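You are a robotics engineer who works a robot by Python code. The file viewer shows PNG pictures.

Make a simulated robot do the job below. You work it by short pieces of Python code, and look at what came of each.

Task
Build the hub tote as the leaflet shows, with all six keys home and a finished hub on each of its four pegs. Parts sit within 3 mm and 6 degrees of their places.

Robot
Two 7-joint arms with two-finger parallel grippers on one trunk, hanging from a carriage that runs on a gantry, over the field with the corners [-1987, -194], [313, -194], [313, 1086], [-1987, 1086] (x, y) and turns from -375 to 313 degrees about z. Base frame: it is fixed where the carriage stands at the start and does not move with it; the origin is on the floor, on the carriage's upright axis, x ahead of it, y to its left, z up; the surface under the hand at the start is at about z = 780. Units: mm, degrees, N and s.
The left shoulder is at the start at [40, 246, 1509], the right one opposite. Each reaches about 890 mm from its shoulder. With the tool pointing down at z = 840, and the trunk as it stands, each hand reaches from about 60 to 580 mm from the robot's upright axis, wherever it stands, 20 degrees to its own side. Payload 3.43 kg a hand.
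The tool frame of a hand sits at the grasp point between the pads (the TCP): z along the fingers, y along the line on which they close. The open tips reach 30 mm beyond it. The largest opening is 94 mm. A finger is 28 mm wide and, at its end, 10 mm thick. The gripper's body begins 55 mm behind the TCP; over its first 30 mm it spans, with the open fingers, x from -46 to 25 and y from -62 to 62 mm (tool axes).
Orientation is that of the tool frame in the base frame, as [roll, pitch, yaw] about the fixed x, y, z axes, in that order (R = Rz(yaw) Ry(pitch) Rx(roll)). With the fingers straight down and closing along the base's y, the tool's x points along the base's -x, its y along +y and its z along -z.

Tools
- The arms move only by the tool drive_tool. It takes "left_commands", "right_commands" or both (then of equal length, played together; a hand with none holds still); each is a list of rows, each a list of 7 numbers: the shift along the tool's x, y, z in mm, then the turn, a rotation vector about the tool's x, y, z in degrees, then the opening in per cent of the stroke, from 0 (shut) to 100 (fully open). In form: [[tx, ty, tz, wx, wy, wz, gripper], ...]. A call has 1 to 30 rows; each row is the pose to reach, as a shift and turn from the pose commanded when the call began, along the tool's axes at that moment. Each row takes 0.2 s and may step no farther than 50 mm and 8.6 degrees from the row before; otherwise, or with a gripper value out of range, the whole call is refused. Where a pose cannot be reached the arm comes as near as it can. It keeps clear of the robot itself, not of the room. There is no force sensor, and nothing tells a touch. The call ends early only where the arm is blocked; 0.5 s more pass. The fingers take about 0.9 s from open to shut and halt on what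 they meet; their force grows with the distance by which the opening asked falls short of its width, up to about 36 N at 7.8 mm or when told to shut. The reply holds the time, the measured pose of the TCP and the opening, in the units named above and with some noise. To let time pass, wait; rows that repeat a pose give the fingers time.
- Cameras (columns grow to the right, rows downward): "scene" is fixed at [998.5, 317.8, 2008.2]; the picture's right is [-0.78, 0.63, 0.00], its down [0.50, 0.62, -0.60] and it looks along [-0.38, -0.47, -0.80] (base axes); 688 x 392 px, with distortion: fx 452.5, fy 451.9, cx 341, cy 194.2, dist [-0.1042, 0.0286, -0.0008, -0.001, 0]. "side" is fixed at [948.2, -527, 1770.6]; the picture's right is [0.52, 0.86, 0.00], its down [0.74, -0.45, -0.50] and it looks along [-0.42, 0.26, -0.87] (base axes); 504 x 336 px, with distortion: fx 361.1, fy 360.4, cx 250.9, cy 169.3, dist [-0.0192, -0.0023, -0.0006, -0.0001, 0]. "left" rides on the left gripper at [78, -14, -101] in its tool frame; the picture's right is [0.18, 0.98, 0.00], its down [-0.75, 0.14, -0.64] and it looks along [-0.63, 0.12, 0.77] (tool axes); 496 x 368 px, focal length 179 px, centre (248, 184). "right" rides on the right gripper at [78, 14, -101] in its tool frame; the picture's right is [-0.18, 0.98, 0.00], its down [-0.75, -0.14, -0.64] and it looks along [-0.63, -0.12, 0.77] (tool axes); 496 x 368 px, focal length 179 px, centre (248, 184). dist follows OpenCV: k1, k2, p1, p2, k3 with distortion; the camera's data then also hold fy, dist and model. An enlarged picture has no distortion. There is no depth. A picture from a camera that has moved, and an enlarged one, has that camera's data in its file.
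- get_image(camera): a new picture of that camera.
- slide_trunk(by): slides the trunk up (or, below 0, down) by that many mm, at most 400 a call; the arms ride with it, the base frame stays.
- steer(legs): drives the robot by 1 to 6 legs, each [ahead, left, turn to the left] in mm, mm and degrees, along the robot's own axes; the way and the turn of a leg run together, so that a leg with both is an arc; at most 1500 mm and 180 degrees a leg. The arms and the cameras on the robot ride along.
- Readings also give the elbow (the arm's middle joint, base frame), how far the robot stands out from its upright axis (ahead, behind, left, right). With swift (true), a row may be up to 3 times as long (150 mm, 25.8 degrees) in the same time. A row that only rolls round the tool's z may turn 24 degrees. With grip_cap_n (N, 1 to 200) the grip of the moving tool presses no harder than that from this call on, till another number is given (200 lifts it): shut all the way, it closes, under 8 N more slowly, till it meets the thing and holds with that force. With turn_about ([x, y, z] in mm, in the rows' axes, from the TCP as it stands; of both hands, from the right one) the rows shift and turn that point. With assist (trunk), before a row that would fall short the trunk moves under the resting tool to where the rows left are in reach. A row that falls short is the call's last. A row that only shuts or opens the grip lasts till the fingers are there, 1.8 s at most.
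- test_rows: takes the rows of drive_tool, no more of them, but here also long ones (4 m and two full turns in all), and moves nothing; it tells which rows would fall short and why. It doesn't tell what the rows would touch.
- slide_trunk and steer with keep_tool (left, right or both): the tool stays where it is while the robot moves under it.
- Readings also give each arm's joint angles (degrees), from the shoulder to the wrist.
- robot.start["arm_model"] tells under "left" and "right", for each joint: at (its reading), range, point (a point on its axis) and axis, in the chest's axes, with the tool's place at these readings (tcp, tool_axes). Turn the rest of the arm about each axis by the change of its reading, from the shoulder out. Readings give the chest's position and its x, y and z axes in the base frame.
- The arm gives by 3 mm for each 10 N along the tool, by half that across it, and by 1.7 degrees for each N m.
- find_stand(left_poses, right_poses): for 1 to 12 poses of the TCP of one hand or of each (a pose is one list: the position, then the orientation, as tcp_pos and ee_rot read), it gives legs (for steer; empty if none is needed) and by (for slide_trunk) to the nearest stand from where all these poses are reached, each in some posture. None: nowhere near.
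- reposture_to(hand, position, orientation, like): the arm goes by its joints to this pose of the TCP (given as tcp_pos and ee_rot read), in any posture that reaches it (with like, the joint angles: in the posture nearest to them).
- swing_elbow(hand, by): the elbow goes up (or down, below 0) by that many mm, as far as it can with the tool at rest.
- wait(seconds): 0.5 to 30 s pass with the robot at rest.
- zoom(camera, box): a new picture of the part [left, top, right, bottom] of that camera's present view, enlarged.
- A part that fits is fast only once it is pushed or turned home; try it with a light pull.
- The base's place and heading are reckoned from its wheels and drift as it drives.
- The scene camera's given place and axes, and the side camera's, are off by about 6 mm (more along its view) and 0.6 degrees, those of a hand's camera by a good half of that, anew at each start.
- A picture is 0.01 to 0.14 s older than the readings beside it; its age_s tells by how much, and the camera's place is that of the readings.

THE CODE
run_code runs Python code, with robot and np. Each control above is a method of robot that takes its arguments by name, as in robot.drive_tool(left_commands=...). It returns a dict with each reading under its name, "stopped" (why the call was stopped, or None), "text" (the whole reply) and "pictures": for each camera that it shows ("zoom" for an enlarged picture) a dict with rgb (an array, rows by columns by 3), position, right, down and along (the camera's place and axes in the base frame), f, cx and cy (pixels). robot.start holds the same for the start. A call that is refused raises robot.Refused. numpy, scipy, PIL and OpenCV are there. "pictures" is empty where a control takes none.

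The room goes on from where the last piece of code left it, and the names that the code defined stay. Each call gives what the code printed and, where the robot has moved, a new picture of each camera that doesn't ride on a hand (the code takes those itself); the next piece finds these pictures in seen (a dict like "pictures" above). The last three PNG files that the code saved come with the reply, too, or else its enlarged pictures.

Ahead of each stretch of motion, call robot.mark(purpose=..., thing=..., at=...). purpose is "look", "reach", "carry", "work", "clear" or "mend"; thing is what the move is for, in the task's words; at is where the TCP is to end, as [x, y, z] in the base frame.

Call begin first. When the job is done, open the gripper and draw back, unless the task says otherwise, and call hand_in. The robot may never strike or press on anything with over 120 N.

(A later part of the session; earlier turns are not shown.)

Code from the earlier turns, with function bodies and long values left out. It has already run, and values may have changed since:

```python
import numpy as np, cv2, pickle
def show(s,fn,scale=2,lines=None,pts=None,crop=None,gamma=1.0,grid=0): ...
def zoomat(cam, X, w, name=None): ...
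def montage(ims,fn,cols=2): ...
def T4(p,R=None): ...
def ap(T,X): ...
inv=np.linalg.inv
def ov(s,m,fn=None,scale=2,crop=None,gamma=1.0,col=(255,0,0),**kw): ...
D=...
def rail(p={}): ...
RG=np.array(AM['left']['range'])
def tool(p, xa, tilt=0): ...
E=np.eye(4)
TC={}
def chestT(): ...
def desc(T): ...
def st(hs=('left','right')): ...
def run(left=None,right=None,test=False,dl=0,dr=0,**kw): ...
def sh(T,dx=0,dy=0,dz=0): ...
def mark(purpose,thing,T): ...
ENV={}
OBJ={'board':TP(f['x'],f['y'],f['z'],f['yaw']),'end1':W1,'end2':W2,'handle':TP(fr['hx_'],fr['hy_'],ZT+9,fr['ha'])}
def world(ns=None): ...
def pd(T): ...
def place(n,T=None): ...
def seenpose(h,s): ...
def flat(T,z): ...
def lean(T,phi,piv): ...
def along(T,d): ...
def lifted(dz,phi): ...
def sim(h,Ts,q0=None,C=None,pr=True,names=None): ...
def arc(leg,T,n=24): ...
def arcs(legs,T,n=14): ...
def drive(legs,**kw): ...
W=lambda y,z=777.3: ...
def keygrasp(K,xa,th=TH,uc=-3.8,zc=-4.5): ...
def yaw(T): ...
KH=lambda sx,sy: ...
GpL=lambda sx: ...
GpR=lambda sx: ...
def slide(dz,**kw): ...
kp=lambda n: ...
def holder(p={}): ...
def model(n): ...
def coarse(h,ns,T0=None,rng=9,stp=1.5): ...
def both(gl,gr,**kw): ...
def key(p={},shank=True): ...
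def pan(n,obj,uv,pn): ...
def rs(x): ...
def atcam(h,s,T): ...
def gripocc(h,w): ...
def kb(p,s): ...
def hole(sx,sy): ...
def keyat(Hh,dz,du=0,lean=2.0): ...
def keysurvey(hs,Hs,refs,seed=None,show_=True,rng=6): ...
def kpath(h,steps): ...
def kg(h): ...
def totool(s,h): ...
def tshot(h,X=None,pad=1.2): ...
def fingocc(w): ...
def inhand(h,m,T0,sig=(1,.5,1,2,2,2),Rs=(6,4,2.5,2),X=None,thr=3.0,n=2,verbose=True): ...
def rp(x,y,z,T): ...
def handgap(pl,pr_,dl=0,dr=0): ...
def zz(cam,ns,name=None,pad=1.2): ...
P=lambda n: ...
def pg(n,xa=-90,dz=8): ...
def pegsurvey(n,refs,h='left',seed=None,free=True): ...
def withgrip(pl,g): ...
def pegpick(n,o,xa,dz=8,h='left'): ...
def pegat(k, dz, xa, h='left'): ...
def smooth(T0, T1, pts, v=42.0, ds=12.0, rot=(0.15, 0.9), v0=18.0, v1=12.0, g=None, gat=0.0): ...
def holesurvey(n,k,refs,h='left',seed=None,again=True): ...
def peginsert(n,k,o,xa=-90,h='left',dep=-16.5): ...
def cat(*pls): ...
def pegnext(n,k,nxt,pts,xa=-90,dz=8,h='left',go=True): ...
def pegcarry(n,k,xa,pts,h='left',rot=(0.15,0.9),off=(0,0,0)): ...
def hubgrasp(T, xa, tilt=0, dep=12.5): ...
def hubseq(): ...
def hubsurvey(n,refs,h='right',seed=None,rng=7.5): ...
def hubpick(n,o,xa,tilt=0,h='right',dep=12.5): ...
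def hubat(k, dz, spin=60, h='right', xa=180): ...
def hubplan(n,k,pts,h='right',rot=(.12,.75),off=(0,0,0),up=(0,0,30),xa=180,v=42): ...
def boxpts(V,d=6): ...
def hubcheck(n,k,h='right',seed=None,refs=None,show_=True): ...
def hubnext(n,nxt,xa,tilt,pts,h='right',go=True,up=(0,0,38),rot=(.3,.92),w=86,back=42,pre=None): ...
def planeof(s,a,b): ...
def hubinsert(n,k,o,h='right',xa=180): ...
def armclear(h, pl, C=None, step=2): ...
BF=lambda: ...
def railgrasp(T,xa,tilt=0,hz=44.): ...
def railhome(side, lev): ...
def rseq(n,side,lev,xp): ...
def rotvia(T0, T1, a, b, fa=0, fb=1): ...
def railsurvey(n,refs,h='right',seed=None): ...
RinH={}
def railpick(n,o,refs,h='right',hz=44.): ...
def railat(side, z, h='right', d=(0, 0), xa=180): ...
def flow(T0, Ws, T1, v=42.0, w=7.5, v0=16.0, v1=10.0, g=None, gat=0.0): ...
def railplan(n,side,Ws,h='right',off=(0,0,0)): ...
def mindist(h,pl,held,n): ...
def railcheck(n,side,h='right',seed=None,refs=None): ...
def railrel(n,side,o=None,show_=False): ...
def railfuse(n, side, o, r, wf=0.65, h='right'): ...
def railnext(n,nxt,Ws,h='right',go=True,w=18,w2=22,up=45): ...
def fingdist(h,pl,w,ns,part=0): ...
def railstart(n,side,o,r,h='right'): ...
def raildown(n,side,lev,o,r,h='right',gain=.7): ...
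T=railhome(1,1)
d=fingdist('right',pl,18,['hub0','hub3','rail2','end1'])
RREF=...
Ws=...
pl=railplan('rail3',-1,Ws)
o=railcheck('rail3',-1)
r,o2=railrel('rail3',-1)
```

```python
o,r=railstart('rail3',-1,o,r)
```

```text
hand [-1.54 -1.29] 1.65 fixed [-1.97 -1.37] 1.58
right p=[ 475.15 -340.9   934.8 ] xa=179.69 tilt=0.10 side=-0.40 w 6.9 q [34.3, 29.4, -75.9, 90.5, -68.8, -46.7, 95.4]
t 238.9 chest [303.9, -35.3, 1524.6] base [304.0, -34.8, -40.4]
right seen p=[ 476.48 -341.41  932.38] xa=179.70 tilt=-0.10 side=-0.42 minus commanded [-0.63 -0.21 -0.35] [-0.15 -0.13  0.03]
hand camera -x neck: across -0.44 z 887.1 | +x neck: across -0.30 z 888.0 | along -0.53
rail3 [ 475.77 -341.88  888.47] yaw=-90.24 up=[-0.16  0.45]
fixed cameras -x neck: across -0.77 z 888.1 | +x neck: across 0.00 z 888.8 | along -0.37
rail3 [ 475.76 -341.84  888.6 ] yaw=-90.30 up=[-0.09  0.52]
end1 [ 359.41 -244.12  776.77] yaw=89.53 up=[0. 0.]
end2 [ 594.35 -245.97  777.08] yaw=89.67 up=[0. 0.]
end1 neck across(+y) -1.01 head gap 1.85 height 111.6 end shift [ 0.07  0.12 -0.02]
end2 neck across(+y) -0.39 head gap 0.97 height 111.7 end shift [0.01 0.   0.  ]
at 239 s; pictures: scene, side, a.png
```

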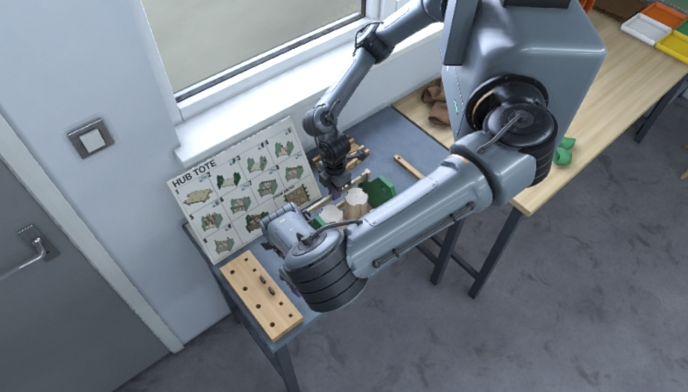

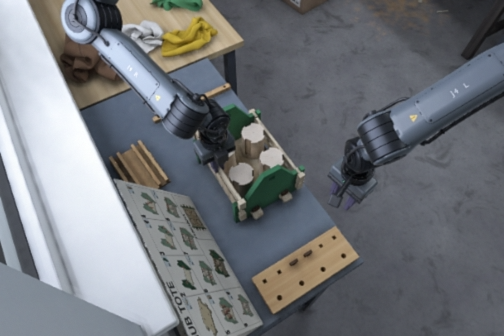

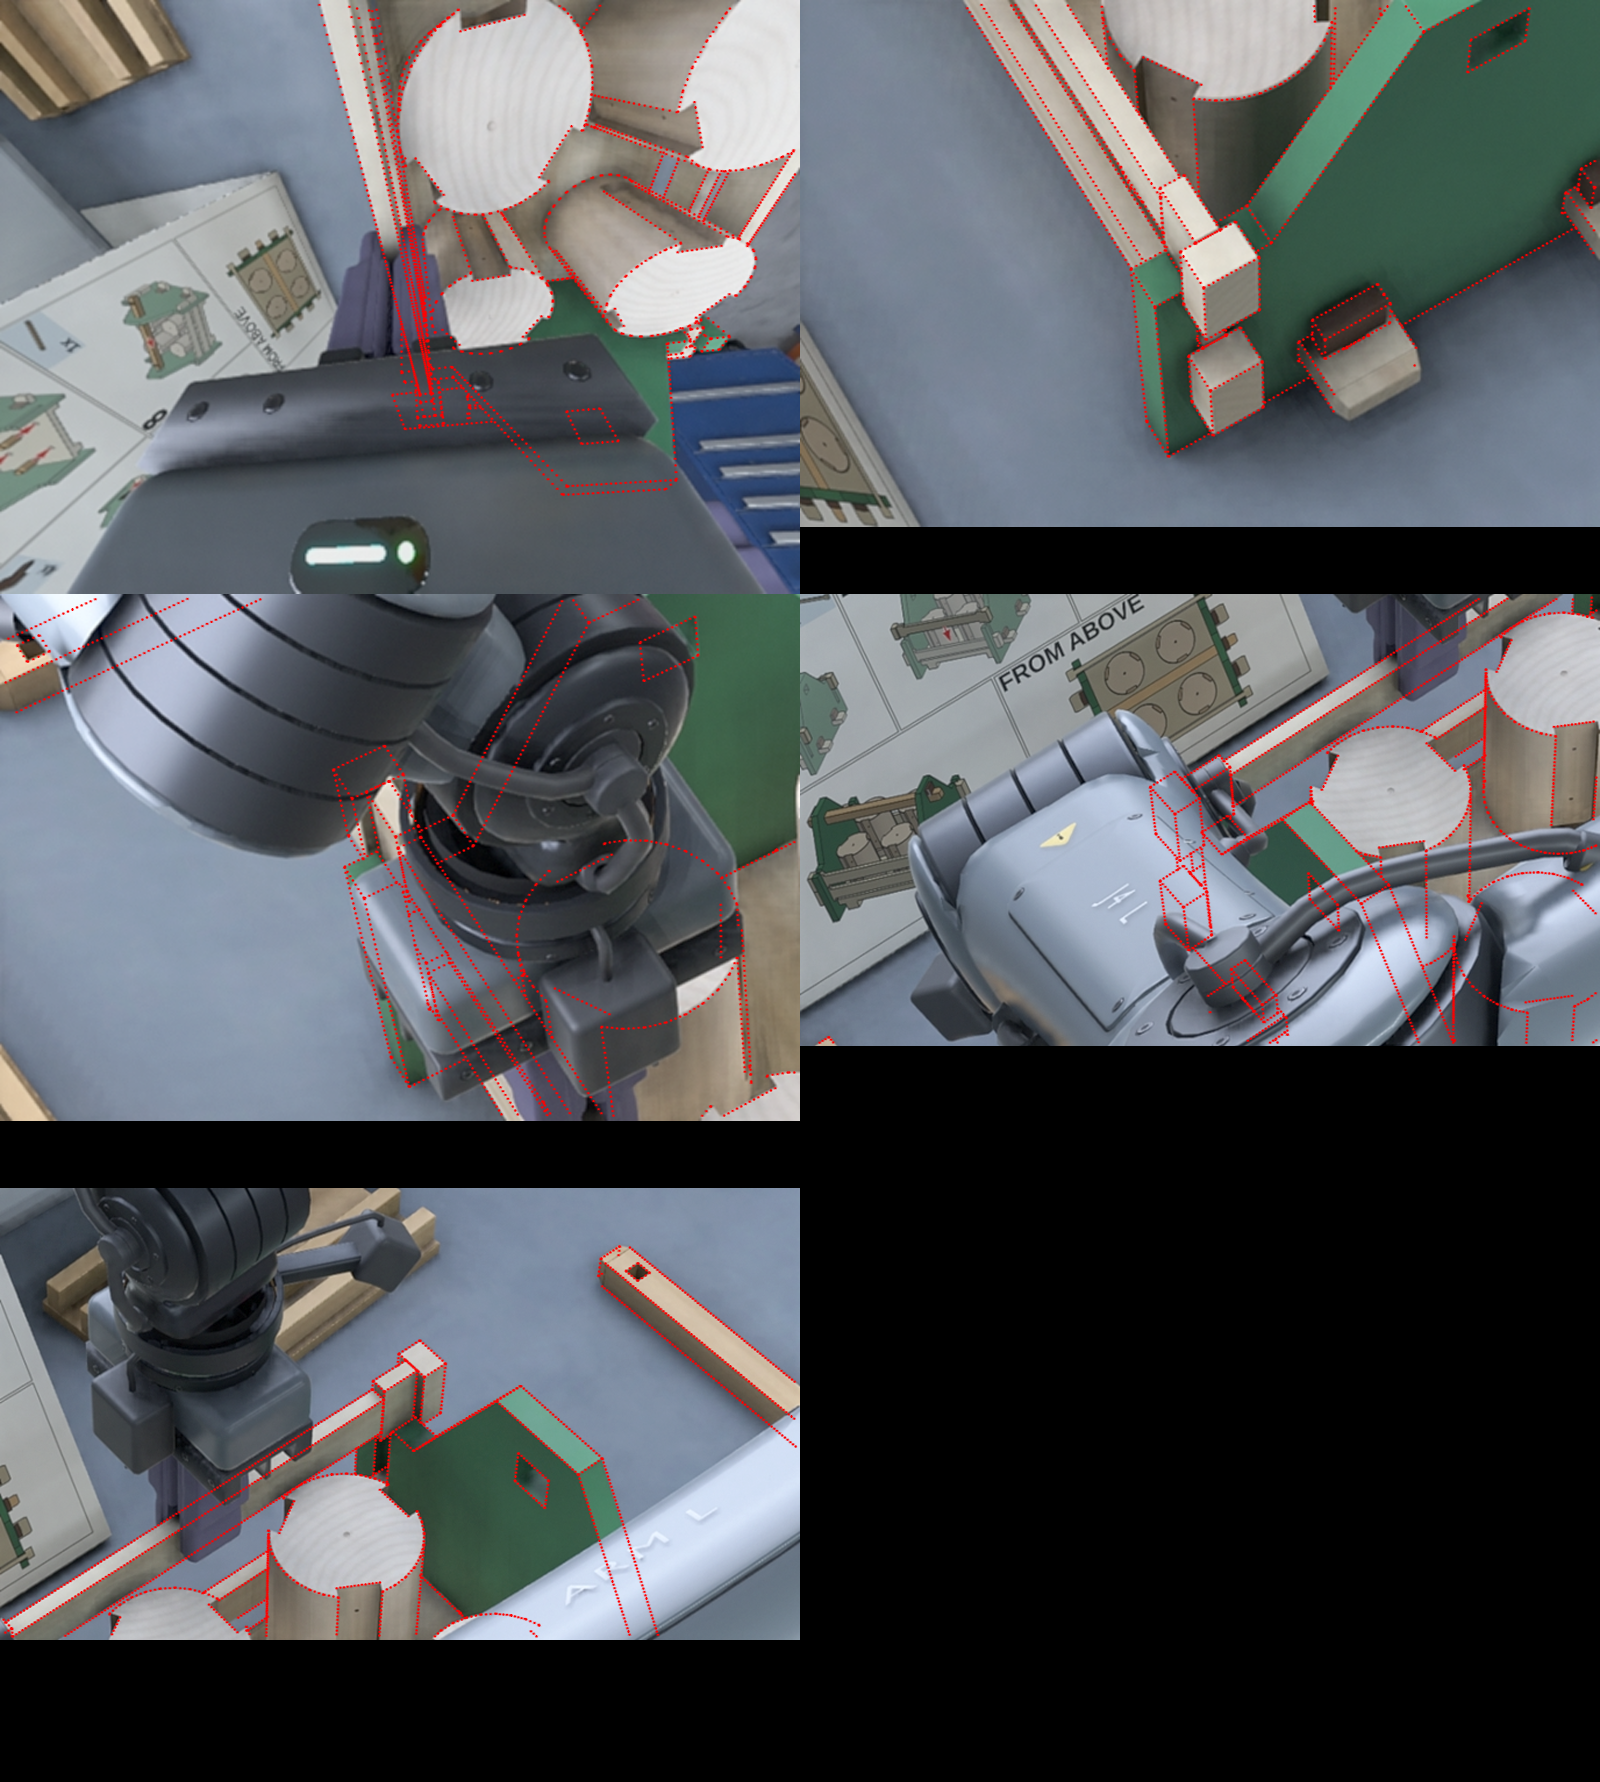

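```python
o,r=raildown('rail3',-1,1,o,r)
```

```text
hand [-0.44 -0.3 ] -0.53 fixed [-1.01 -0.39] -0.44
right 6 rows; near: {'finger-hub1': (11.6, 5), 'finger-hub2': (12.3, 4), 'finger-rail0': (18.5, 5)}
right 1 rows; near: {'finger-rail0': (18.5, 0), 'finger-hub1': (8.6, 0), 'finger-hub2': (9.2, 0)}
forearm surface to {'sill': (92, 5), 'end1': (50, 5), 'end2': (50, 5)} end q [ 32.  27. -77.  82. -60. -46.  87.]
right p=[ 476.45 -341.    899.1 ] xa=179.90 tilt=-0.00 side=-0.10 w 6.9 q [33.0, 27.9, -77.9, 84.0, -60.6, -45.3, 87.7]
t 240.4 chest [303.9, -35.3, 1524.7] base [304.0, -34.8, -40.4]
right seen p=[ 477.72 -341.52  896.9 ] xa=179.78 tilt=-0.12 side=-0.20 minus commanded [ 0.53 -0.29  1.67] [-0.02 -0.22  0.11]
hand camera -x neck: across -0.59 z 851.3 | +x neck: across -0.23 z 852.6 | along 0.70
rail3 [ 477.03 -341.75  852.55] yaw=-90.22 up=[-0.18 -0.06]
fixed cameras -x neck: across -0.66 z 852.2 | +x neck: across 0.18 z 852.9 | along 0.89
rail3 [ 476.99 -341.65  852.73] yaw=-90.29 up=[-0.05 -0.15]
end1 [ 359.33 -244.17  776.79] yaw=89.53 up=[0. 0.]
end2 [ 594.46 -246.13  777.08] yaw=89.67 up=[0. 0.]
end1 neck across(+y) -0.79 head gap 0.55 height 75.8 end shift [-0.01  0.08 -0.  ]
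end2 neck across(+y) -0.02 head gap 2.08 height 75.8 end shift [ 0.12 -0.16 -0.  ]
at 240 s; pictures: scene, side, a.png
```

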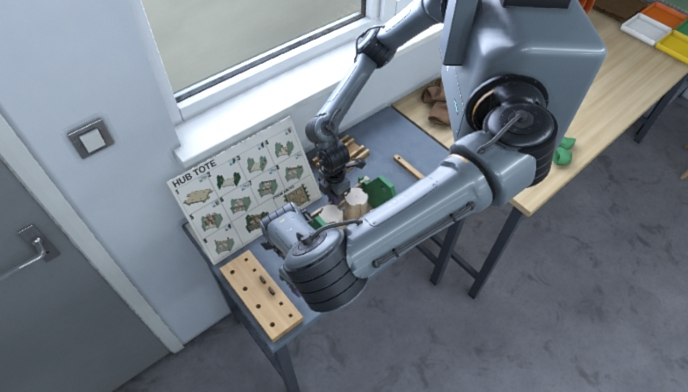

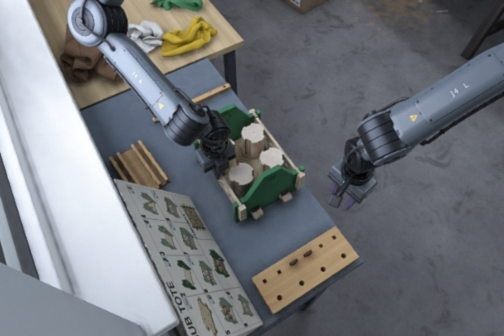

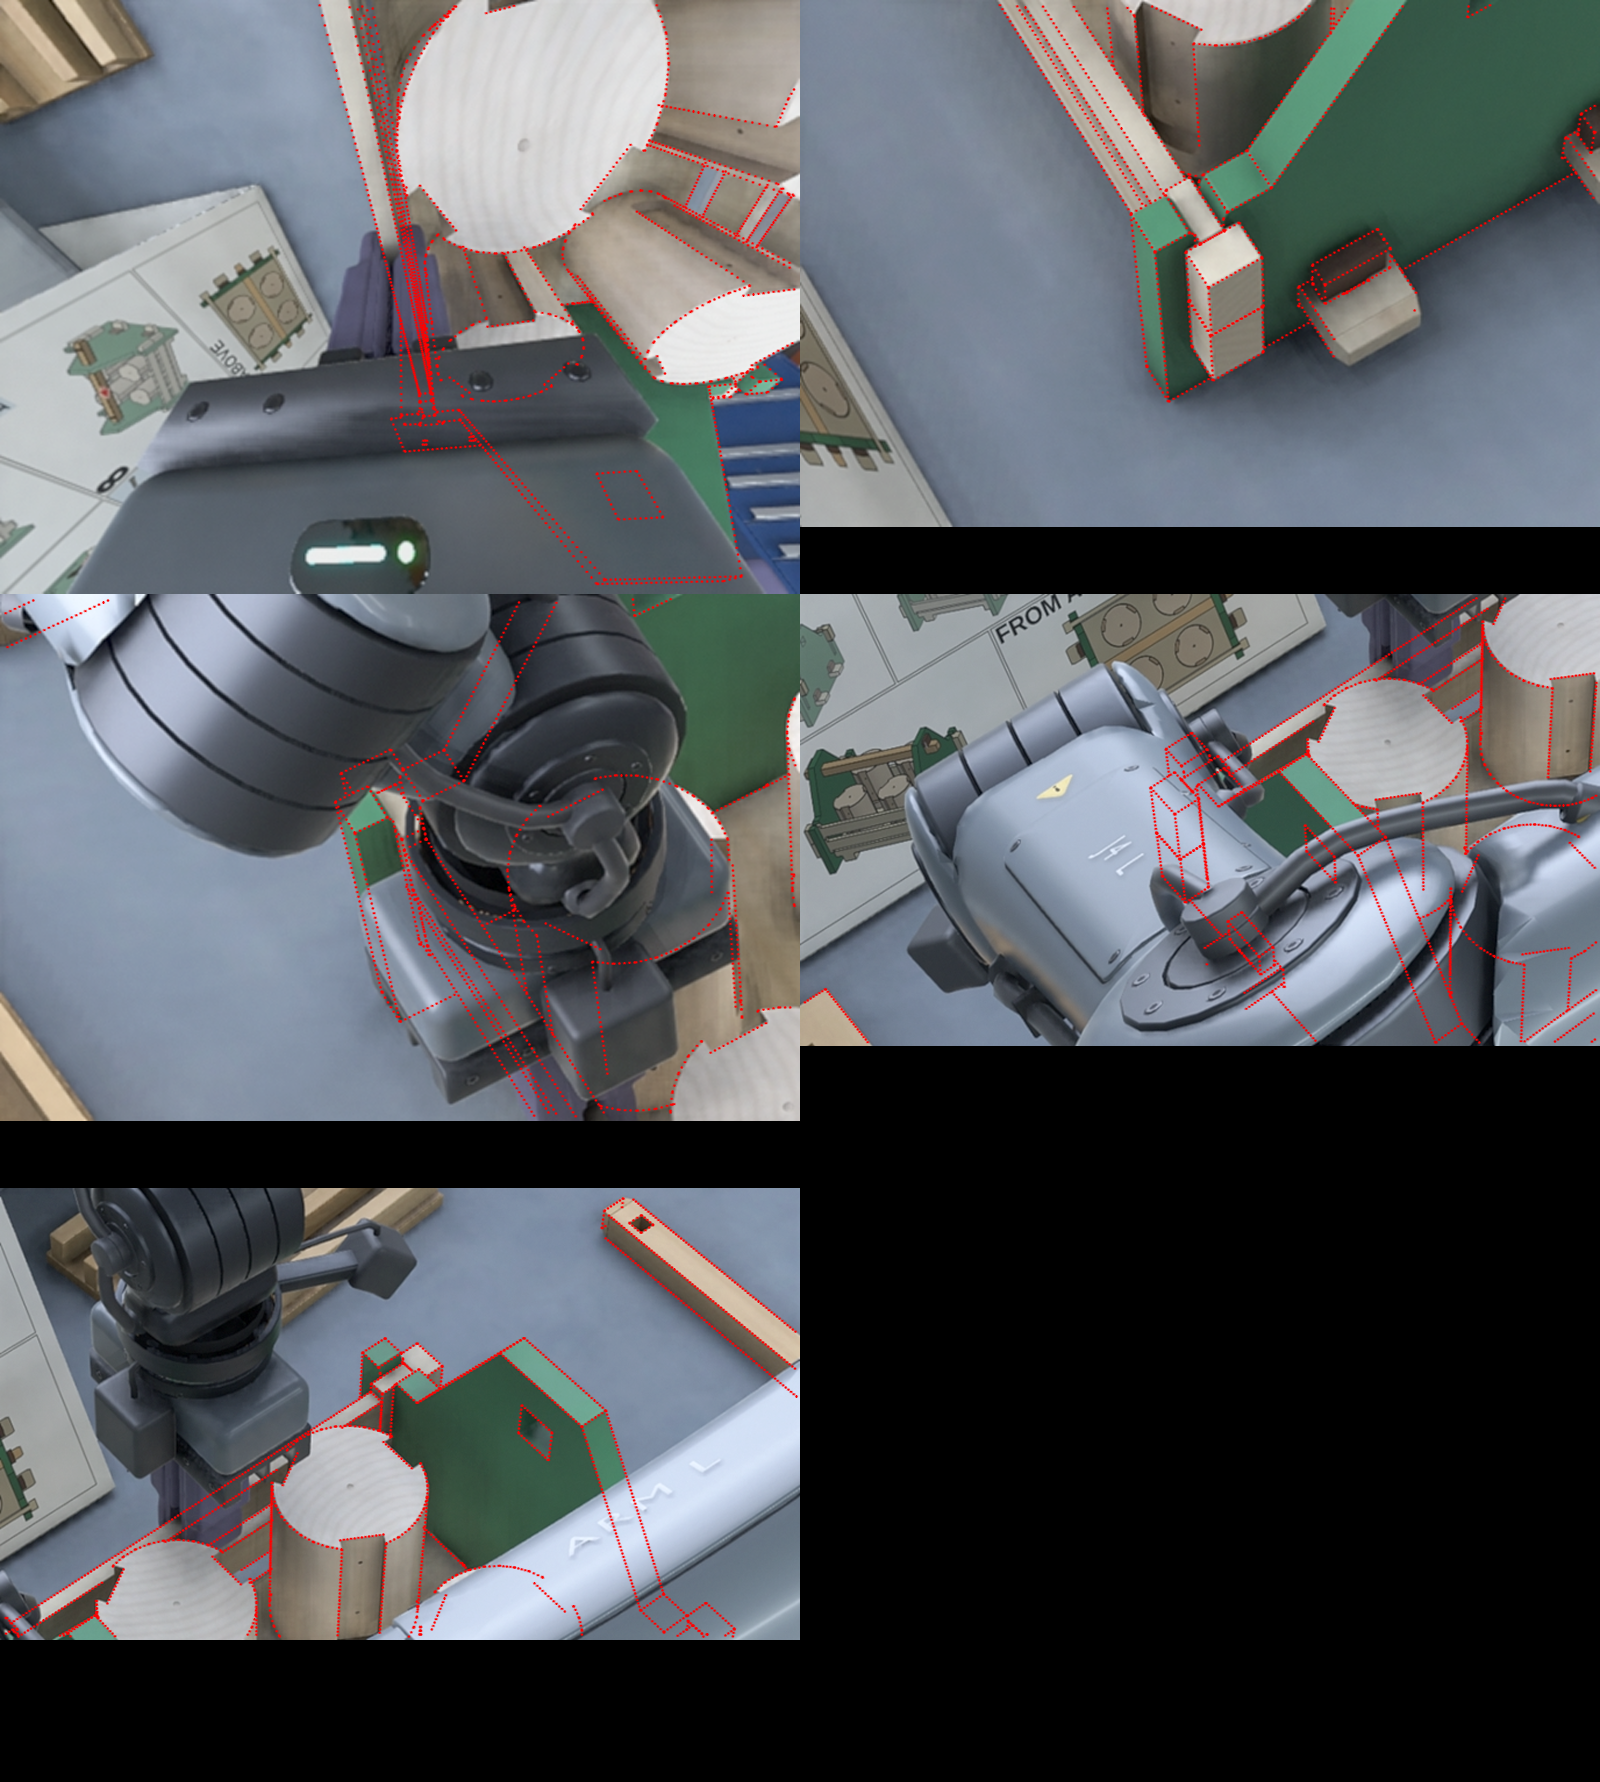

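```python
import re,glob
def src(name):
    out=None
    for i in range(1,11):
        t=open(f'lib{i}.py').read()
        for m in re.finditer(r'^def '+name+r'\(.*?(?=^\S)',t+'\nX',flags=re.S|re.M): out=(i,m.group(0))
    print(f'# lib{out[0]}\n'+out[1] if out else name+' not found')
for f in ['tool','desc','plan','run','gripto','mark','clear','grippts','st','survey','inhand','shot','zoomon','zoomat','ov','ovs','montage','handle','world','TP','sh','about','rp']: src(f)
```

```text
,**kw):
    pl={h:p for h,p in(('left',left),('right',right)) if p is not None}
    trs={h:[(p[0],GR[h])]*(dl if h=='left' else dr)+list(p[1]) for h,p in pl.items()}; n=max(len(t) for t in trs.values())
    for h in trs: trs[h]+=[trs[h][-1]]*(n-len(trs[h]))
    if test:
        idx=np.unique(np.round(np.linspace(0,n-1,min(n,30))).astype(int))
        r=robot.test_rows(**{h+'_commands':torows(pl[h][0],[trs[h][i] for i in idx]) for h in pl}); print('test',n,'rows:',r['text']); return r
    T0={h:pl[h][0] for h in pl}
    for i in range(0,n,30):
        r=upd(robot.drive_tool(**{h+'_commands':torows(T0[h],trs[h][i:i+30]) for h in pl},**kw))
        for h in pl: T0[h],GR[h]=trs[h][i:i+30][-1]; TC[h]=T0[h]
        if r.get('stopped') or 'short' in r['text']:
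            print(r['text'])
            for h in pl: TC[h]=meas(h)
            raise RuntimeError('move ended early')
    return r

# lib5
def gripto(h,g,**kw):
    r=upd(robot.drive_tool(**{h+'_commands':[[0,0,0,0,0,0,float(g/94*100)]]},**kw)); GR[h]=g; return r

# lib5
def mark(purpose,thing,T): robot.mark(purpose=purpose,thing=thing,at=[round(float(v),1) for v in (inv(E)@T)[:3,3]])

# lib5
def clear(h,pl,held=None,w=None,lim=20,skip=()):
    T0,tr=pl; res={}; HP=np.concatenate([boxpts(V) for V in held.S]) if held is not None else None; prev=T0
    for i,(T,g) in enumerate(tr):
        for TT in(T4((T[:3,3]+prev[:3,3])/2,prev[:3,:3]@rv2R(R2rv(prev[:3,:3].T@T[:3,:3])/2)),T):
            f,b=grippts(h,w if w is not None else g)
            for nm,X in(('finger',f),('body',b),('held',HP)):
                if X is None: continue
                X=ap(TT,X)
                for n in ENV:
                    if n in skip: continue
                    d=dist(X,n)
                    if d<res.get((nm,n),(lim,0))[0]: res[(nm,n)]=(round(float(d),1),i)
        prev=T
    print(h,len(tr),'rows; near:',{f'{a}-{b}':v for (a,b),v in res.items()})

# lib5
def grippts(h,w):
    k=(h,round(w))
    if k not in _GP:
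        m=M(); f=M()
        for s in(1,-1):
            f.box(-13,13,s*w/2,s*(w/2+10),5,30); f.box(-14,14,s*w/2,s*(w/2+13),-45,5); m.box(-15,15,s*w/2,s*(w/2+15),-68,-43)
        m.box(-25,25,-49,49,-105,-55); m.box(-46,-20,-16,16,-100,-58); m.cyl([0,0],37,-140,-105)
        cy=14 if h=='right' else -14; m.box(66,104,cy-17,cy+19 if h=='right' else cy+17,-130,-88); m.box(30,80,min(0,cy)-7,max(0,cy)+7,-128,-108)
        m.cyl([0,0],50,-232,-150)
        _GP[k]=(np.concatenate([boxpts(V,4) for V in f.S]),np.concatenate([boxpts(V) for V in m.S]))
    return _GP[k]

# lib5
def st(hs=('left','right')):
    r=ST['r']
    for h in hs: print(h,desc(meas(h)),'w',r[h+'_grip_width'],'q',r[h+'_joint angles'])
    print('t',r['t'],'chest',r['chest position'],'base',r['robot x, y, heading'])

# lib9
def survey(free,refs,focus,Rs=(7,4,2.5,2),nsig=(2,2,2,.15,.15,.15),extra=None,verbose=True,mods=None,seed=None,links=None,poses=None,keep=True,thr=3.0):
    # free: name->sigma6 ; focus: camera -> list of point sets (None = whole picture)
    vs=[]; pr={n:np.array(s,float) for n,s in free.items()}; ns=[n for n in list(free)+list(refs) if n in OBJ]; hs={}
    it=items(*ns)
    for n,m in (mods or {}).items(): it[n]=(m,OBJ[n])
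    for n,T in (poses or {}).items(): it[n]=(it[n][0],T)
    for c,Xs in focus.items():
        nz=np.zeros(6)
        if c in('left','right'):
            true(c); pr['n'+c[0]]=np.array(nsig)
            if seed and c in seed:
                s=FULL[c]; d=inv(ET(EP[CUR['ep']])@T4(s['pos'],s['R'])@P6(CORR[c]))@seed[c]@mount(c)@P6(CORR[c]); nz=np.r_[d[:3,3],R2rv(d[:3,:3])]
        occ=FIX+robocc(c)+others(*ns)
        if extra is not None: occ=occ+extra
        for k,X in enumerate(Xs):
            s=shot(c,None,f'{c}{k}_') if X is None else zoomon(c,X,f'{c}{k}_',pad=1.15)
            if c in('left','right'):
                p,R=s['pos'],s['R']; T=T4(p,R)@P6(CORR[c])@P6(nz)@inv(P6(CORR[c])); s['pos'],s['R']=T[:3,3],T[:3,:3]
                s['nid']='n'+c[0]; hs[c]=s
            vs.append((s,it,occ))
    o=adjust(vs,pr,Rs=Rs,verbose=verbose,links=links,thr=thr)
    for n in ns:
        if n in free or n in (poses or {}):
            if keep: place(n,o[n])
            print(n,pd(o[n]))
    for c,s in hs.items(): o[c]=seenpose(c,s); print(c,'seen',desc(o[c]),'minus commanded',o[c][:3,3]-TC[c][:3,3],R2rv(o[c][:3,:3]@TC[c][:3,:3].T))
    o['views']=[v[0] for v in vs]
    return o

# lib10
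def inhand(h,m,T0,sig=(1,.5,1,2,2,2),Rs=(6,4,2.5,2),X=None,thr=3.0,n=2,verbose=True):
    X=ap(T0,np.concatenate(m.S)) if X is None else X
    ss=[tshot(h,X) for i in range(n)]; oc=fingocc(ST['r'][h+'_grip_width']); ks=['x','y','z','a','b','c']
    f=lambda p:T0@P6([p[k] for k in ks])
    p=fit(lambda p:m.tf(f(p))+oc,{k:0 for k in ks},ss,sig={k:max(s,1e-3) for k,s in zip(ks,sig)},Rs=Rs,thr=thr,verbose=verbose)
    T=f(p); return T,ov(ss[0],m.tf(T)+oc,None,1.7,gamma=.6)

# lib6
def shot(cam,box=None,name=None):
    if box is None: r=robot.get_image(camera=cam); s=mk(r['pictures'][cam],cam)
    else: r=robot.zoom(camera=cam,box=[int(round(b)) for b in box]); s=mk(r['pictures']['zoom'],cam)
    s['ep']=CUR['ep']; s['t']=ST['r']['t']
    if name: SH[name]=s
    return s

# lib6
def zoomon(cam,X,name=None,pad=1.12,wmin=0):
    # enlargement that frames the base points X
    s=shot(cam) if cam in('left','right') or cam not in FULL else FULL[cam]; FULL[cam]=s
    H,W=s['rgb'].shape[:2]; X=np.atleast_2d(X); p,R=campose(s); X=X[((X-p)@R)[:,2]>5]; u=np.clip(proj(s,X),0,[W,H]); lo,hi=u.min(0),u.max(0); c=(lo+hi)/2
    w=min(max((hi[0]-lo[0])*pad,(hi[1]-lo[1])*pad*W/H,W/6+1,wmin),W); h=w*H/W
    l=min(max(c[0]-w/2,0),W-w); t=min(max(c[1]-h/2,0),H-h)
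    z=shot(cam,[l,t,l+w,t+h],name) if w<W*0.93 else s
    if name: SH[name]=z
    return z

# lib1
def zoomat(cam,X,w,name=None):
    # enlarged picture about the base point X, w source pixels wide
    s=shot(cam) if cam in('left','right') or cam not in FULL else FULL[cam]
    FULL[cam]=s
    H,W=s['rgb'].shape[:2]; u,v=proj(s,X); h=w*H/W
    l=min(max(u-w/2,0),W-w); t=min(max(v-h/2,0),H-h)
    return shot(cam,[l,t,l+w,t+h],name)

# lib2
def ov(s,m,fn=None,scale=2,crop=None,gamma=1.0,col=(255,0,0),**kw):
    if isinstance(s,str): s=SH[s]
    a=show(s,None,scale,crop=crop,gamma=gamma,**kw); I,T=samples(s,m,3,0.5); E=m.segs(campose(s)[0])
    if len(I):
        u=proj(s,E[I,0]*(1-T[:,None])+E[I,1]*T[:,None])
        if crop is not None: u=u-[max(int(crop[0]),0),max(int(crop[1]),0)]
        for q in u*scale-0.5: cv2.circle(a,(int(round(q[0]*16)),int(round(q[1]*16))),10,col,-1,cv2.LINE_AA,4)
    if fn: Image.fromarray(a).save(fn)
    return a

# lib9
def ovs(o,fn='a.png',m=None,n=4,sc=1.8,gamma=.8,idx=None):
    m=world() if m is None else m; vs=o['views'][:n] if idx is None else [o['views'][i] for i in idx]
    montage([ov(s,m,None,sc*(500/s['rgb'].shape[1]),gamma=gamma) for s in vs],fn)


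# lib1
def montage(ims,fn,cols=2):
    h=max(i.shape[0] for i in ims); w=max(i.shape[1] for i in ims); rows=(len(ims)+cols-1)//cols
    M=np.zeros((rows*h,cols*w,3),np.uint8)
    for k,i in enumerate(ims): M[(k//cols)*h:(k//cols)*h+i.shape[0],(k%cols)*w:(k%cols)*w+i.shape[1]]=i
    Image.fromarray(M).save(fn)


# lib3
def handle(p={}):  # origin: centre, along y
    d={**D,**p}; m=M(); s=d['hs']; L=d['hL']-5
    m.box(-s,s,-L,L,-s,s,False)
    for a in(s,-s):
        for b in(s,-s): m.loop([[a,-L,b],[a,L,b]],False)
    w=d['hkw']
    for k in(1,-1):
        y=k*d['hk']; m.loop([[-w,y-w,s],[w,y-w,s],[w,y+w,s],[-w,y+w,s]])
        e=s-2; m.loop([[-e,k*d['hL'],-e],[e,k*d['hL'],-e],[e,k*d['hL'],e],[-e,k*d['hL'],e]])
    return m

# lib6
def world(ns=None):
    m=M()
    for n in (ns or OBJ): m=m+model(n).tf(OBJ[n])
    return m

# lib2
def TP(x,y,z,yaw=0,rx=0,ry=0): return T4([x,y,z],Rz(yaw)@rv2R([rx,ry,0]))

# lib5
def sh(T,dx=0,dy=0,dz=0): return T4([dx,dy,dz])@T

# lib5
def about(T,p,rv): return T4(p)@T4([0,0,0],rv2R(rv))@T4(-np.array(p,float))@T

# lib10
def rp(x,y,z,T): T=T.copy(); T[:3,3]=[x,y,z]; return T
at 240 s; pictures: none, as the robot has not moved
```

```python
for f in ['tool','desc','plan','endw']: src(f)
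print({k:v for k,v in D.items()})
print(E)
print(ENV['rack'][0][:2], len(ENV['rack']))
s1=zoomat('scene',[540,-490,860],115); s2=zoomat('scene',[600,-470,820],115); s3=zoomat('side',[500,-480,850],84); s4=zz('side',['handle'])
montage([show(s1,None,1.4),show(s2,None,1.4),show(s3,None,1.9),ov(s4,world(),None,1.9)],'a.png')
```

```text
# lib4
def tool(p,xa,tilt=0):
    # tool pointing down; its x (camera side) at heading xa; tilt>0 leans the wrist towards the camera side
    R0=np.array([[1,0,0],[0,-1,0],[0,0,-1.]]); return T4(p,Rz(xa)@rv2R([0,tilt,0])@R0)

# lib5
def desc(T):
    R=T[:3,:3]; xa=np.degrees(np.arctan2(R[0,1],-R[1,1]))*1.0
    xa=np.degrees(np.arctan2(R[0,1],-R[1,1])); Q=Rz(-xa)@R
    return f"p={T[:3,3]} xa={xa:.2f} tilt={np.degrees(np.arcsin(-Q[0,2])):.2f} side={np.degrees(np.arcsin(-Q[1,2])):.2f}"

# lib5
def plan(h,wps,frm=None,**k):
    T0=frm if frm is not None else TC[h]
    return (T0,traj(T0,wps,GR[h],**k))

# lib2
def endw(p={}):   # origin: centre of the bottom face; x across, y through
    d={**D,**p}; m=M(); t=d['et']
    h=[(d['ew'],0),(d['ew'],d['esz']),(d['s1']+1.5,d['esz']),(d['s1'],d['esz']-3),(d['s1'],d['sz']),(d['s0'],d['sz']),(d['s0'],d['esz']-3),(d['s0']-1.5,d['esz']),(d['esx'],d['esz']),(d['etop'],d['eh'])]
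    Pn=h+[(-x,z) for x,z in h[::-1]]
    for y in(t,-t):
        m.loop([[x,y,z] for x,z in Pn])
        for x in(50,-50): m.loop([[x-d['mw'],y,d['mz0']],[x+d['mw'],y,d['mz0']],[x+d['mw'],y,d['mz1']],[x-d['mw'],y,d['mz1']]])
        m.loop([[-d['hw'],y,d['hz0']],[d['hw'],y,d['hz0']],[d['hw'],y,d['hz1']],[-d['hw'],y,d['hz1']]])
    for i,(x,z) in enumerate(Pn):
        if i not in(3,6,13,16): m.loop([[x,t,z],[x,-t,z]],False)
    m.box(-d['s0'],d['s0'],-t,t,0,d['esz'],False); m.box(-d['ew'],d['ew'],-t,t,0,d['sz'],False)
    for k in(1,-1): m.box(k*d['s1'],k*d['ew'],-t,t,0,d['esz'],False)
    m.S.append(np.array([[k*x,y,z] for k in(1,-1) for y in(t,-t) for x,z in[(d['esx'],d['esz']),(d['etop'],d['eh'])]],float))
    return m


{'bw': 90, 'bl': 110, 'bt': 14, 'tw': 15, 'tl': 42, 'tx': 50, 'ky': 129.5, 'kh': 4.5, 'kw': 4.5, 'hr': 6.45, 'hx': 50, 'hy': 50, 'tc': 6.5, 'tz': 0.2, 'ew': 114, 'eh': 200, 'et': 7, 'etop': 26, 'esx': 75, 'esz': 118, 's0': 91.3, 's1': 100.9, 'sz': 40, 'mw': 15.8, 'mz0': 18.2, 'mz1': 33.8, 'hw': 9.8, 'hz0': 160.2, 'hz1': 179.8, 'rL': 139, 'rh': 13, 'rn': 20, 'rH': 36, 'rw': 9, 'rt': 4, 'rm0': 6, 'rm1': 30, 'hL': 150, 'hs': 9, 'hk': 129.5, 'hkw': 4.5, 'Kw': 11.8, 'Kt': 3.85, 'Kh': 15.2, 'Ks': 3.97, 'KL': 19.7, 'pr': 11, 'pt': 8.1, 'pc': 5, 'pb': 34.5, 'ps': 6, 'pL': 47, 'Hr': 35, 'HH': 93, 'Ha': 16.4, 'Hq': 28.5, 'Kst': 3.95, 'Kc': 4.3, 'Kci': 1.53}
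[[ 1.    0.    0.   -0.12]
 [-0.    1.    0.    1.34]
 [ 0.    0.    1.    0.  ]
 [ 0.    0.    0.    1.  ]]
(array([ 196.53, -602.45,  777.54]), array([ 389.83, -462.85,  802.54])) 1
at 240 s; pictures: a.png
```

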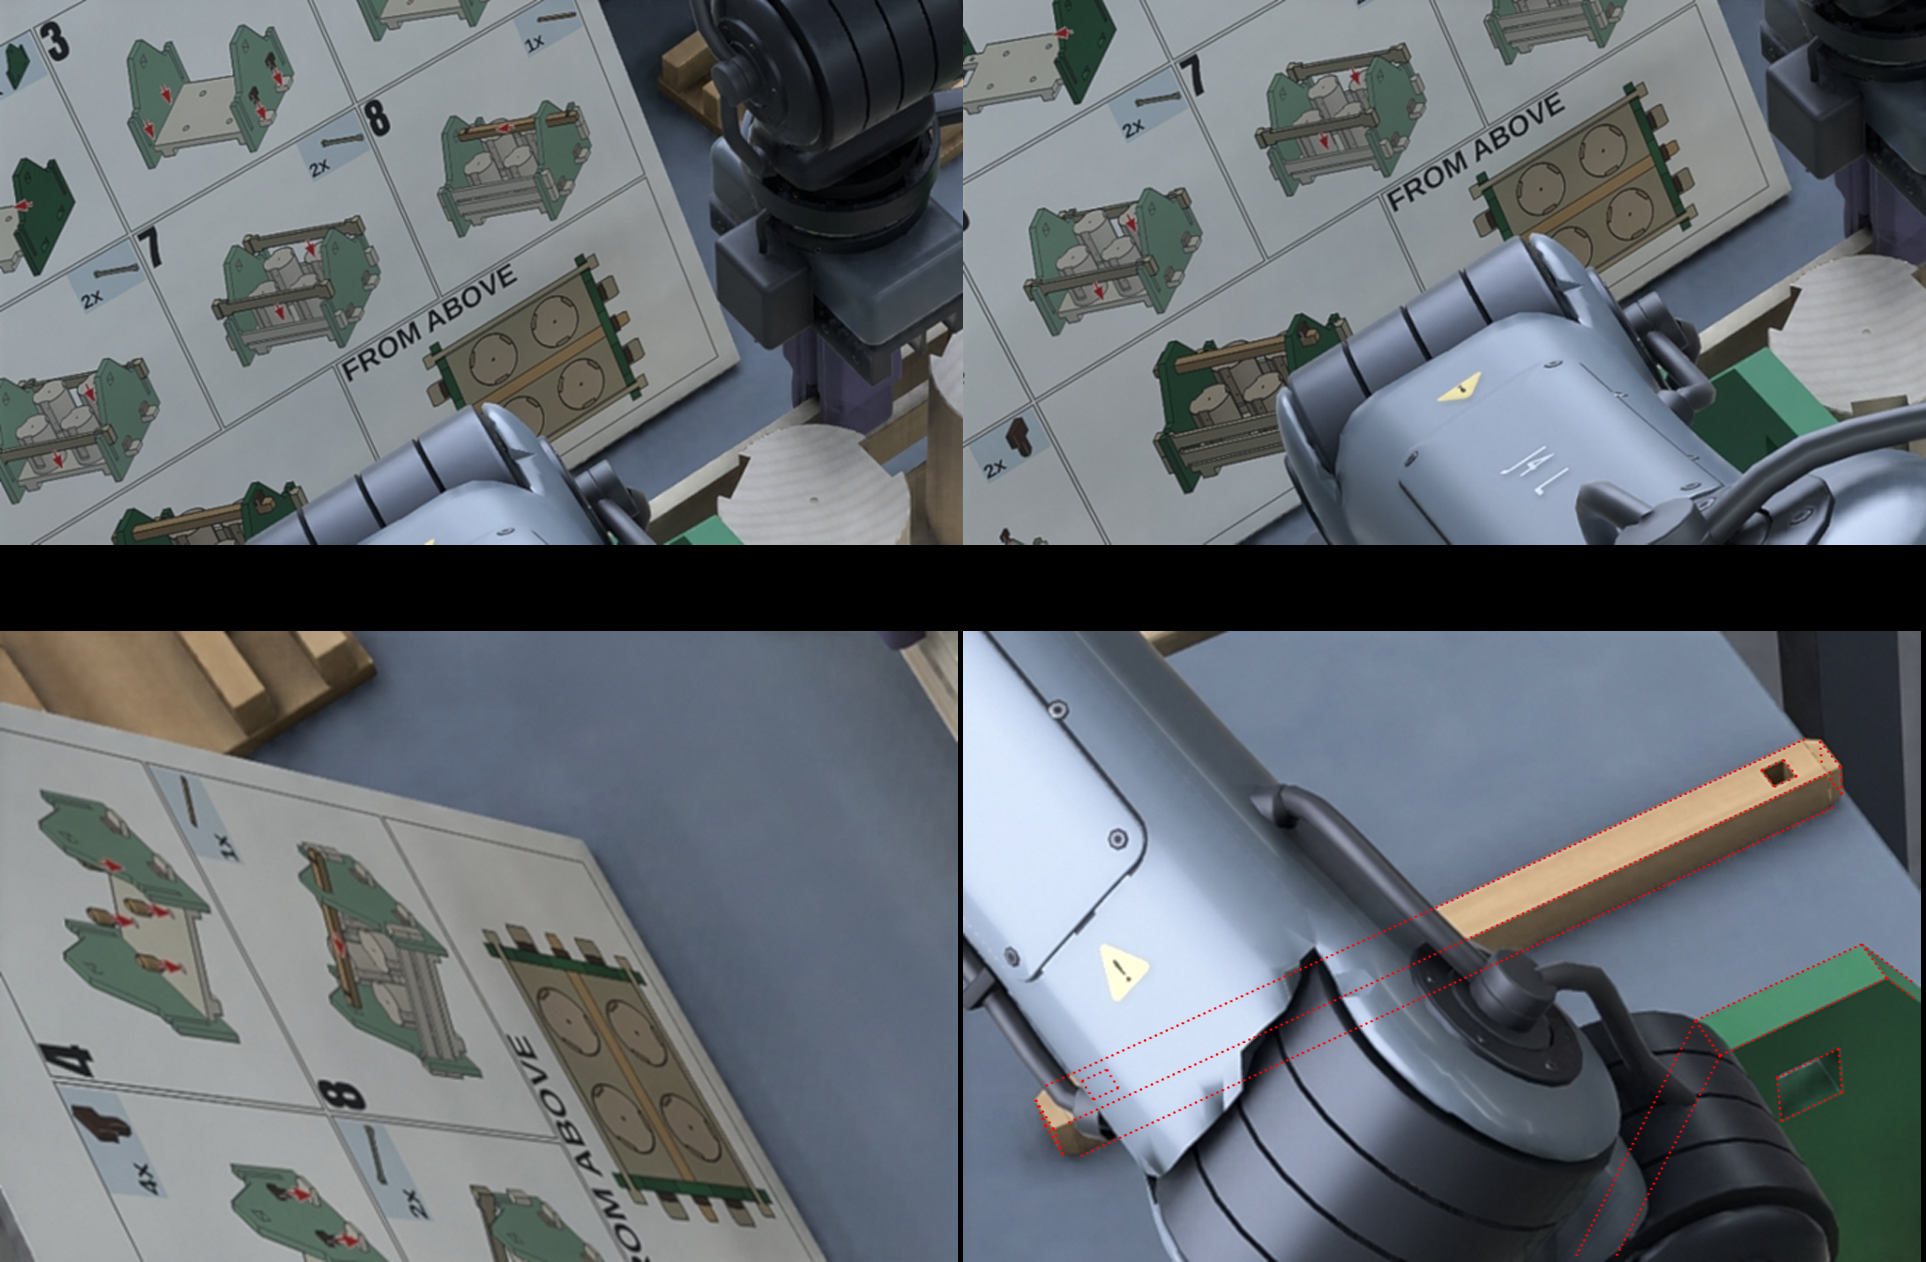

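```python
print(RG); place('rail3',OBJ['rail3'])
def hgrasp(end,tilt,far=22.5,low=2.2,T=None):
    # end=-1: the -y end. far: pad's far corner from the tip; low: low corner above the underside
    T=OBJ['handle'] if T is None else T; xa=yaw(T)+(270 if end<0 else 90); G=tool([0,0,0],xa,tilt)
    c=ap(T,[0,end*(150-far),-9+low+27.5*np.sin(np.radians(max(tilt,0)))]); G[:3,3]=c-G[:3,:3]@[-13.75,0,30]; return G
def holes(): return ap(OBJ['end1'],[0,0,170]),ap(OBJ['end2'],[0,0,170])
def hhome(end=-1):
    a,b=holes(); u=(b-a)/np.linalg.norm(b-a); y=-end*u; x=np.cross(y,[0,0,1]); x/=np.linalg.norm(x); return T4((a+b)/2,np.c_[x,y,np.cross(x,y)])
print(holes(),pd(hhome()))
C0=chestT()
for end in(-1,1):
  for tilt in(12,25):
    for dz in(0,-60):
        G=hgrasp(end,tilt); K=inv(G)@OBJ['handle']; Hh=hhome(end); at=lambda s:Hh@T4([0,-end*s,0])@inv(K)
        xa=270 if end<0 else 90; p=G[:3,3]
        Ts=[sh(TC['right'],0,0,60),tool([330,-400,960],180+(xa-180)*.3,tilt*.3),tool([200,p[1],920],180+(xa-180)*.7,tilt*.7),sh(G,0,0,40),G,sh(G,0,0,60),tool([70,(p[1]-242)/2,950],(xa+180)/2,tilt),at(-285),at(-200),at(-100),at(-50),at(0)]
        print('end',end,'tilt',tilt,'dz',dz); sim('right',Ts,C=sh(C0,0,0,dz),names=['up','w1','w2','pre','G','lift','turn','-285','-200','-100','-50','home'])
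```

```text
0 -31] minqual 26 self 207 elbow [  38 -497 1339] 
   lift [ 21  70 -96  96 -23 -14 -29] minqual 25 self 218 elbow [  13 -513 1386] 
   turn [   4   84 -101  116    8  -20    1] minqual 25 self 229 elbow [ -43 -500 1456] 
   -285 [ -12   74 -108  118   45  -28   25] minqual 25 self 223 elbow [ -59 -467 1410] 
   -200 [  -6   71 -103  125   38  -40   25] minqual 19 self 208 elbow [ -44 -470 1388] 
   -100 [  2  64 -96 127  21 -54  34] minqual 16 self 168 elbow [ -11 -471 1348] 
   -50 [  6  59 -90 126   6 -59  45] minqual 17 self 155 elbow [  12 -470 1325] 
   home [  7  53 -81 124 -14 -63  58] minqual 18 self 149 elbow [  37 -460 1298] 
end -1 tilt 12 dz -60
   up [ 50  32 -87 104 -79 -37 117] minqual 4 self 159 elbow [ 256 -515 1271] 
   w1 [ 45  63 -91 122 -57 -37  69] minqual 6 self 211 elbow [  83 -549 1336] 
   w2 [  35   80 -100  119  -30  -25    7] minqual 21 self 227 elbow [  -4 -527 1391] 
   pre [  31   75 -106  105  -24  -16  -26] minqual 24 self 224 elbow [   7 -525 1361] 
   G [  29   69 -107   96  -21  -14  -27] minqual 24 self 218 elbow [  25 -522 1330] 
   lift [  33   78 -105  108  -26  -17  -26] minqual 24 self 226 elbow [  -2 -525 1377] 
   turn [  19   94 -116  127    7  -21   -1] minqual 17 self 232 elbow [ -54 -499 1453] 
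   -285 [   3   80 -130  129   55  -28   19] minqual 14 self 220 elbow [ -51 -487 1379] 
   -200 [   9   75 -125  135   49  -42   17] minqual 8 self 171 elbow [ -34 -492 1353] 
   -100 [  19   67 -116  138   33  -59   30] minqual 5 self 120 elbow [   6 -501 1313] 
   -50 [  23   63 -106  137    3  -65   55] minqual 5 self 100 elbow [  35 -508 1297] 
   home [ 19  54 -83 134 -43 -67  90] minqual 7 self 91 elbow [  68 -491 1253] 
end -1 tilt 25 dz 0
   up [ 35  29 -74  93 -75 -47 100] minqual 9 self 152 elbow [ 225 -474 1276] 
   w1 [ 27  62 -80 113 -44 -36  51] minqual 12 self 209 elbow [  60 -523 1361] 
   w2 [ 21  74 -88 104 -27 -10  -1] minqual 31 self 222 elbow [   4 -518 1410] 
   pre [ 23  64 -95  82 -33   5 -32] minqual 4 self 212 elbow [  36 -512 1361] 
   G [ 21  57 -95  72 -31   8 -33] minqual 4 self 203 elbow [  57 -499 1328] 
   lift [ 24  67 -94  87 -34   3 -31] minqual 4 self 216 elbow [  27 -516 1378] 
   turn [  1  84 -98 109   8   0   2] minqual 4 self 229 elbow [ -45 -500 1461] 
   -285 [ -19   73 -106  110   54  -10   25] minqual 29 self 221 elbow [ -68 -453 1404] 
   -200 [ -13   71 -102  119   47  -21   22] minqual 25 self 220 elbow [ -56 -459 1390] 
   -100 [ -5  65 -97 124  38 -35  22] minqual 20 self 195 elbow [ -31 -459 1356] 
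   -50 [ -1  61 -94 124  33 -41  25] minqual 19 self 178 elbow [ -13 -458 1334] 
   home [  3  56 -91 123  25 -48  29] minqual 20 self 166 elbow [  11 -456 1312] 
end -1 tilt 25 dz -60
   up [ 50  32 -87 104 -79 -37 117] minqual 4 self 159 elbow [ 256 -515 1271] 
   w1 [ 43  67 -91 123 -50 -35  63] minqual 6 self 215 elbow [  66 -547 1345] 
   w2 [ 35  82 -99 115 -29 -11   3] minqual 20 self 228 elbow [ -10 -526 1399] 
   pre [  33   73 -103   96  -34    2  -27] minqual 3 self 222 elbow [  19 -529 1354] 
   G [  31   67 -104   87  -30    5  -28] minqual 3 self 216 elbow [  38 -525 1323] 
   lift [  35   76 -103  100  -35    2  -27] minqual 3 self 224 elbow [   9 -529 1369] 
   turn [  19   95 -115  120    6   -1    0] minqual 3 self 232 elbow [ -55 -498 1460] 
   -285 [  -1   77 -132  121   64  -10   21] minqual 14 self 226 elbow [ -54 -480 1368] 
   -200 [   5   76 -128  130   57  -22   17] minqual 14 self 203 elbow [ -41 -486 1355] 
   -100 [  13   69 -121  135   51  -38   17] minqual 9 self 150 elbow [ -11 -491 1317] 
   -50 [  17   64 -117  135   45  -47   21] minqual 8 self 128 elbow [  13 -494 1295] 
   home [  23   59 -113  134   35  -55   30] minqual 8 self 110 elbow [  44 -500 1278] 
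end 1 tilt 12 dz 0
   up [ 35  29 -74  93 -75 -47 100] minqual 9 self 152 elbow [ 225 -474 1276] 
   w1 [ 20  58 -70 113 -53 -46 107] minqual 10 self 204 elbow [  60 -506 1336] 
   w2 [  17   27 -138  108   62  -78   94] minqual 8 self 150 elbow [ 139 -396 1221] 
   pre [  -2   31 -121   90   55  -67  117] minqual 10 self 156 elbow [  58 -346 1221] 
   G [  -5   29 -114   82   44  -61  124] minqual 30 self 152 elbow [  53 -329 1218] 
   lift [   1   31 -125   94   63  -70  113] minqual 21 self 156 elbow [  66 -353 1220] 
   turn [   3   48 -137  111   79  -49   58] minqual 2 self 192 elbow [  10 -423 1284] ERR 4
   -285 [  18   68 -145  117   56  -32   31] minqual 2 self 218 elbow [  -9 -493 1378] 
   -200 [  25   65 -140  124   47  -43   32] minqual 2 self 208 elbow [  17 -504 1366] 
   -100 [  33   58 -131  127   27  -56   47] minqual 7 self 168 elbow [  63 -516 1348] 
   -50 [  35   55 -122  126    7  -60   62] minqual 17 self 155 elbow [  89 -519 1338] 
   home [  34   50 -109  124  -17  -61   79] minqual 18 self 148 elbow [ 114 -512 1320] 
end 1 tilt 12 dz -60
   up [ 50  32 -87 104 -79 -37 117] minqual 4 self 159 elbow [ 256 -515 1271] 
   w1 [ 39  62 -85 123 -61 -42 124] minqual 5 self 204 elbow [  80 -542 1323] 
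   w2 [  32   27 -139  123   -2  -90  157] minqual 7 self 128 elbow [ 200 -445 1189] 
   pre [  23   25 -144  107   20  -85  167] minqual 3 self 147 elbow [ 167 -410 1166] ERR 8
   G [  21   23 -144   99   21  -80  168] minqual 2 self 143 elbow [ 166 -395 1158] 
   lift [  24   26 -144  111   21  -88  166] minqual 2 self 149 elbow [ 169 -416 1169] ERR 11
   turn [  31   36 -145  128  -30  -98  166] minqual 2 self 120 elbow [ 149 -467 1206] ERR 47
   -285 [  29   40 -146  129  -64 -109  166] minqual 1 self 140 elbow [ 124 -471 1213] ERR 73
   -200 [  45   33 -147  136  -65  -94  165] minqual 0 self 100 elbow [ 208 -499 1238] ERR 44
   -100 [  61   21 -147  138  -62  -78  165] minqual 0 self 57 elbow [ 310 -503 1286] ERR 21
   -50 [  67   21 -147  139  -57  -75  165] minqual 0 self 51 elbow [ 325 -512 1313] ERR 31
   home [  75   23 -146  134  -32  -60  136] minqual 0 self 90 elbow [ 328 -532 1359] 
end 1 tilt 25 dz 0
   up [ 35  29 -74  93 -75 -47 100] minqual 9 self 152 elbow [ 225 -474 1276] 
   w1 [ 19  60 -71 114 -43 -47 102] minqual 11 self 207 elbow [  48 -506 1344] 
   w2 [-25  28 -92 100  82 -48  41] minqual 2 self 148 elbow [ -11 -261 1240] 
   pre [-30  20 -85  76  78 -44  76] minqual 2 self 130 elbow [  -5 -206 1239] 
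   G [-29  17 -83  66  69 -43  85] minqual 9 self 122 elbow [  12 -196 1230] 
   lift [-39  19 -73  82  77 -36  66] minqual 6 self 129 elbow [ -31 -181 1262] 
   turn [-39  49 -87 104  73 -23  42] minqual 6 self 190 elbow [ -95 -329 1333] 
   -285 [-29  73 -94 111  51  -9  24] minqual 13 self 222 elbow [ -79 -445 1413] 
   -200 [-23  71 -90 119  44 -20  20] minqual 24 self 220 elbow [ -68 -449 1397] 
   -100 [-15  65 -85 124  35 -34  20] minqual 20 self 195 elbow [ -48 -445 1359] 
   -50 [-11  61 -83 124  29 -41  22] minqual 19 self 178 elbow [ -31 -441 1335] 
   home [ -6  56 -80 123  22 -47  26] minqual 19 self 166 elbow [  -9 -436 1310] 
end 1 tilt 25 dz -60
   up [ 50  32 -87 104 -79 -37 117] minqual 4 self 159 elbow [ 256 -515 1271] 
   w1 [ 37  65 -86 125 -52 -45 119] minqual 6 self 198 elbow [  65 -540 1329] 
   w2 [  22   31 -136  119   53  -84   93] minqual 11 self 143 elbow [ 142 -427 1178] ERR 57
   pre [  15   22 -135  101   23  -99  158] minqual 11 self 150 elbow [ 139 -396 1161] ERR 40
   G [  12   20 -135   91   25  -93  158] minqual 11 self 134 elbow [ 148 -351 1142] ERR 20
   lift [  16   23 -136  104   22 -102  158] minqual 8 self 140 elbow [ 154 -374 1150] ERR 31
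   turn [  21   36 -137  124  -29 -111  159] minqual -1 self 121 elbow [ 118 -438 1189] ERR 73
   -285 [  23   43 -138  127  -59 -113  159] minqual -3 self 139 elbow [  96 -462 1212] ERR 110
   -200 [  33   38 -140  132  -61 -111  159] minqual -3 self 112 elbow [ 150 -479 1217] ERR 79
   -100 [  50   30 -141  137  -62  -95  158] minqual 1 self 72 elbow [ 243 -504 1252] ERR 46
   -50 [  57   24 -141  136  -61  -88  158] minqual 3 self 57 elbow [ 288 -505 1274] ERR 35
   home [  65   20 -141  135  -56  -81  158] minqual 1 self 57 elbow [ 326 -507 1304] ERR 31
at 240 s; pictures: none, as the robot has not moved
```

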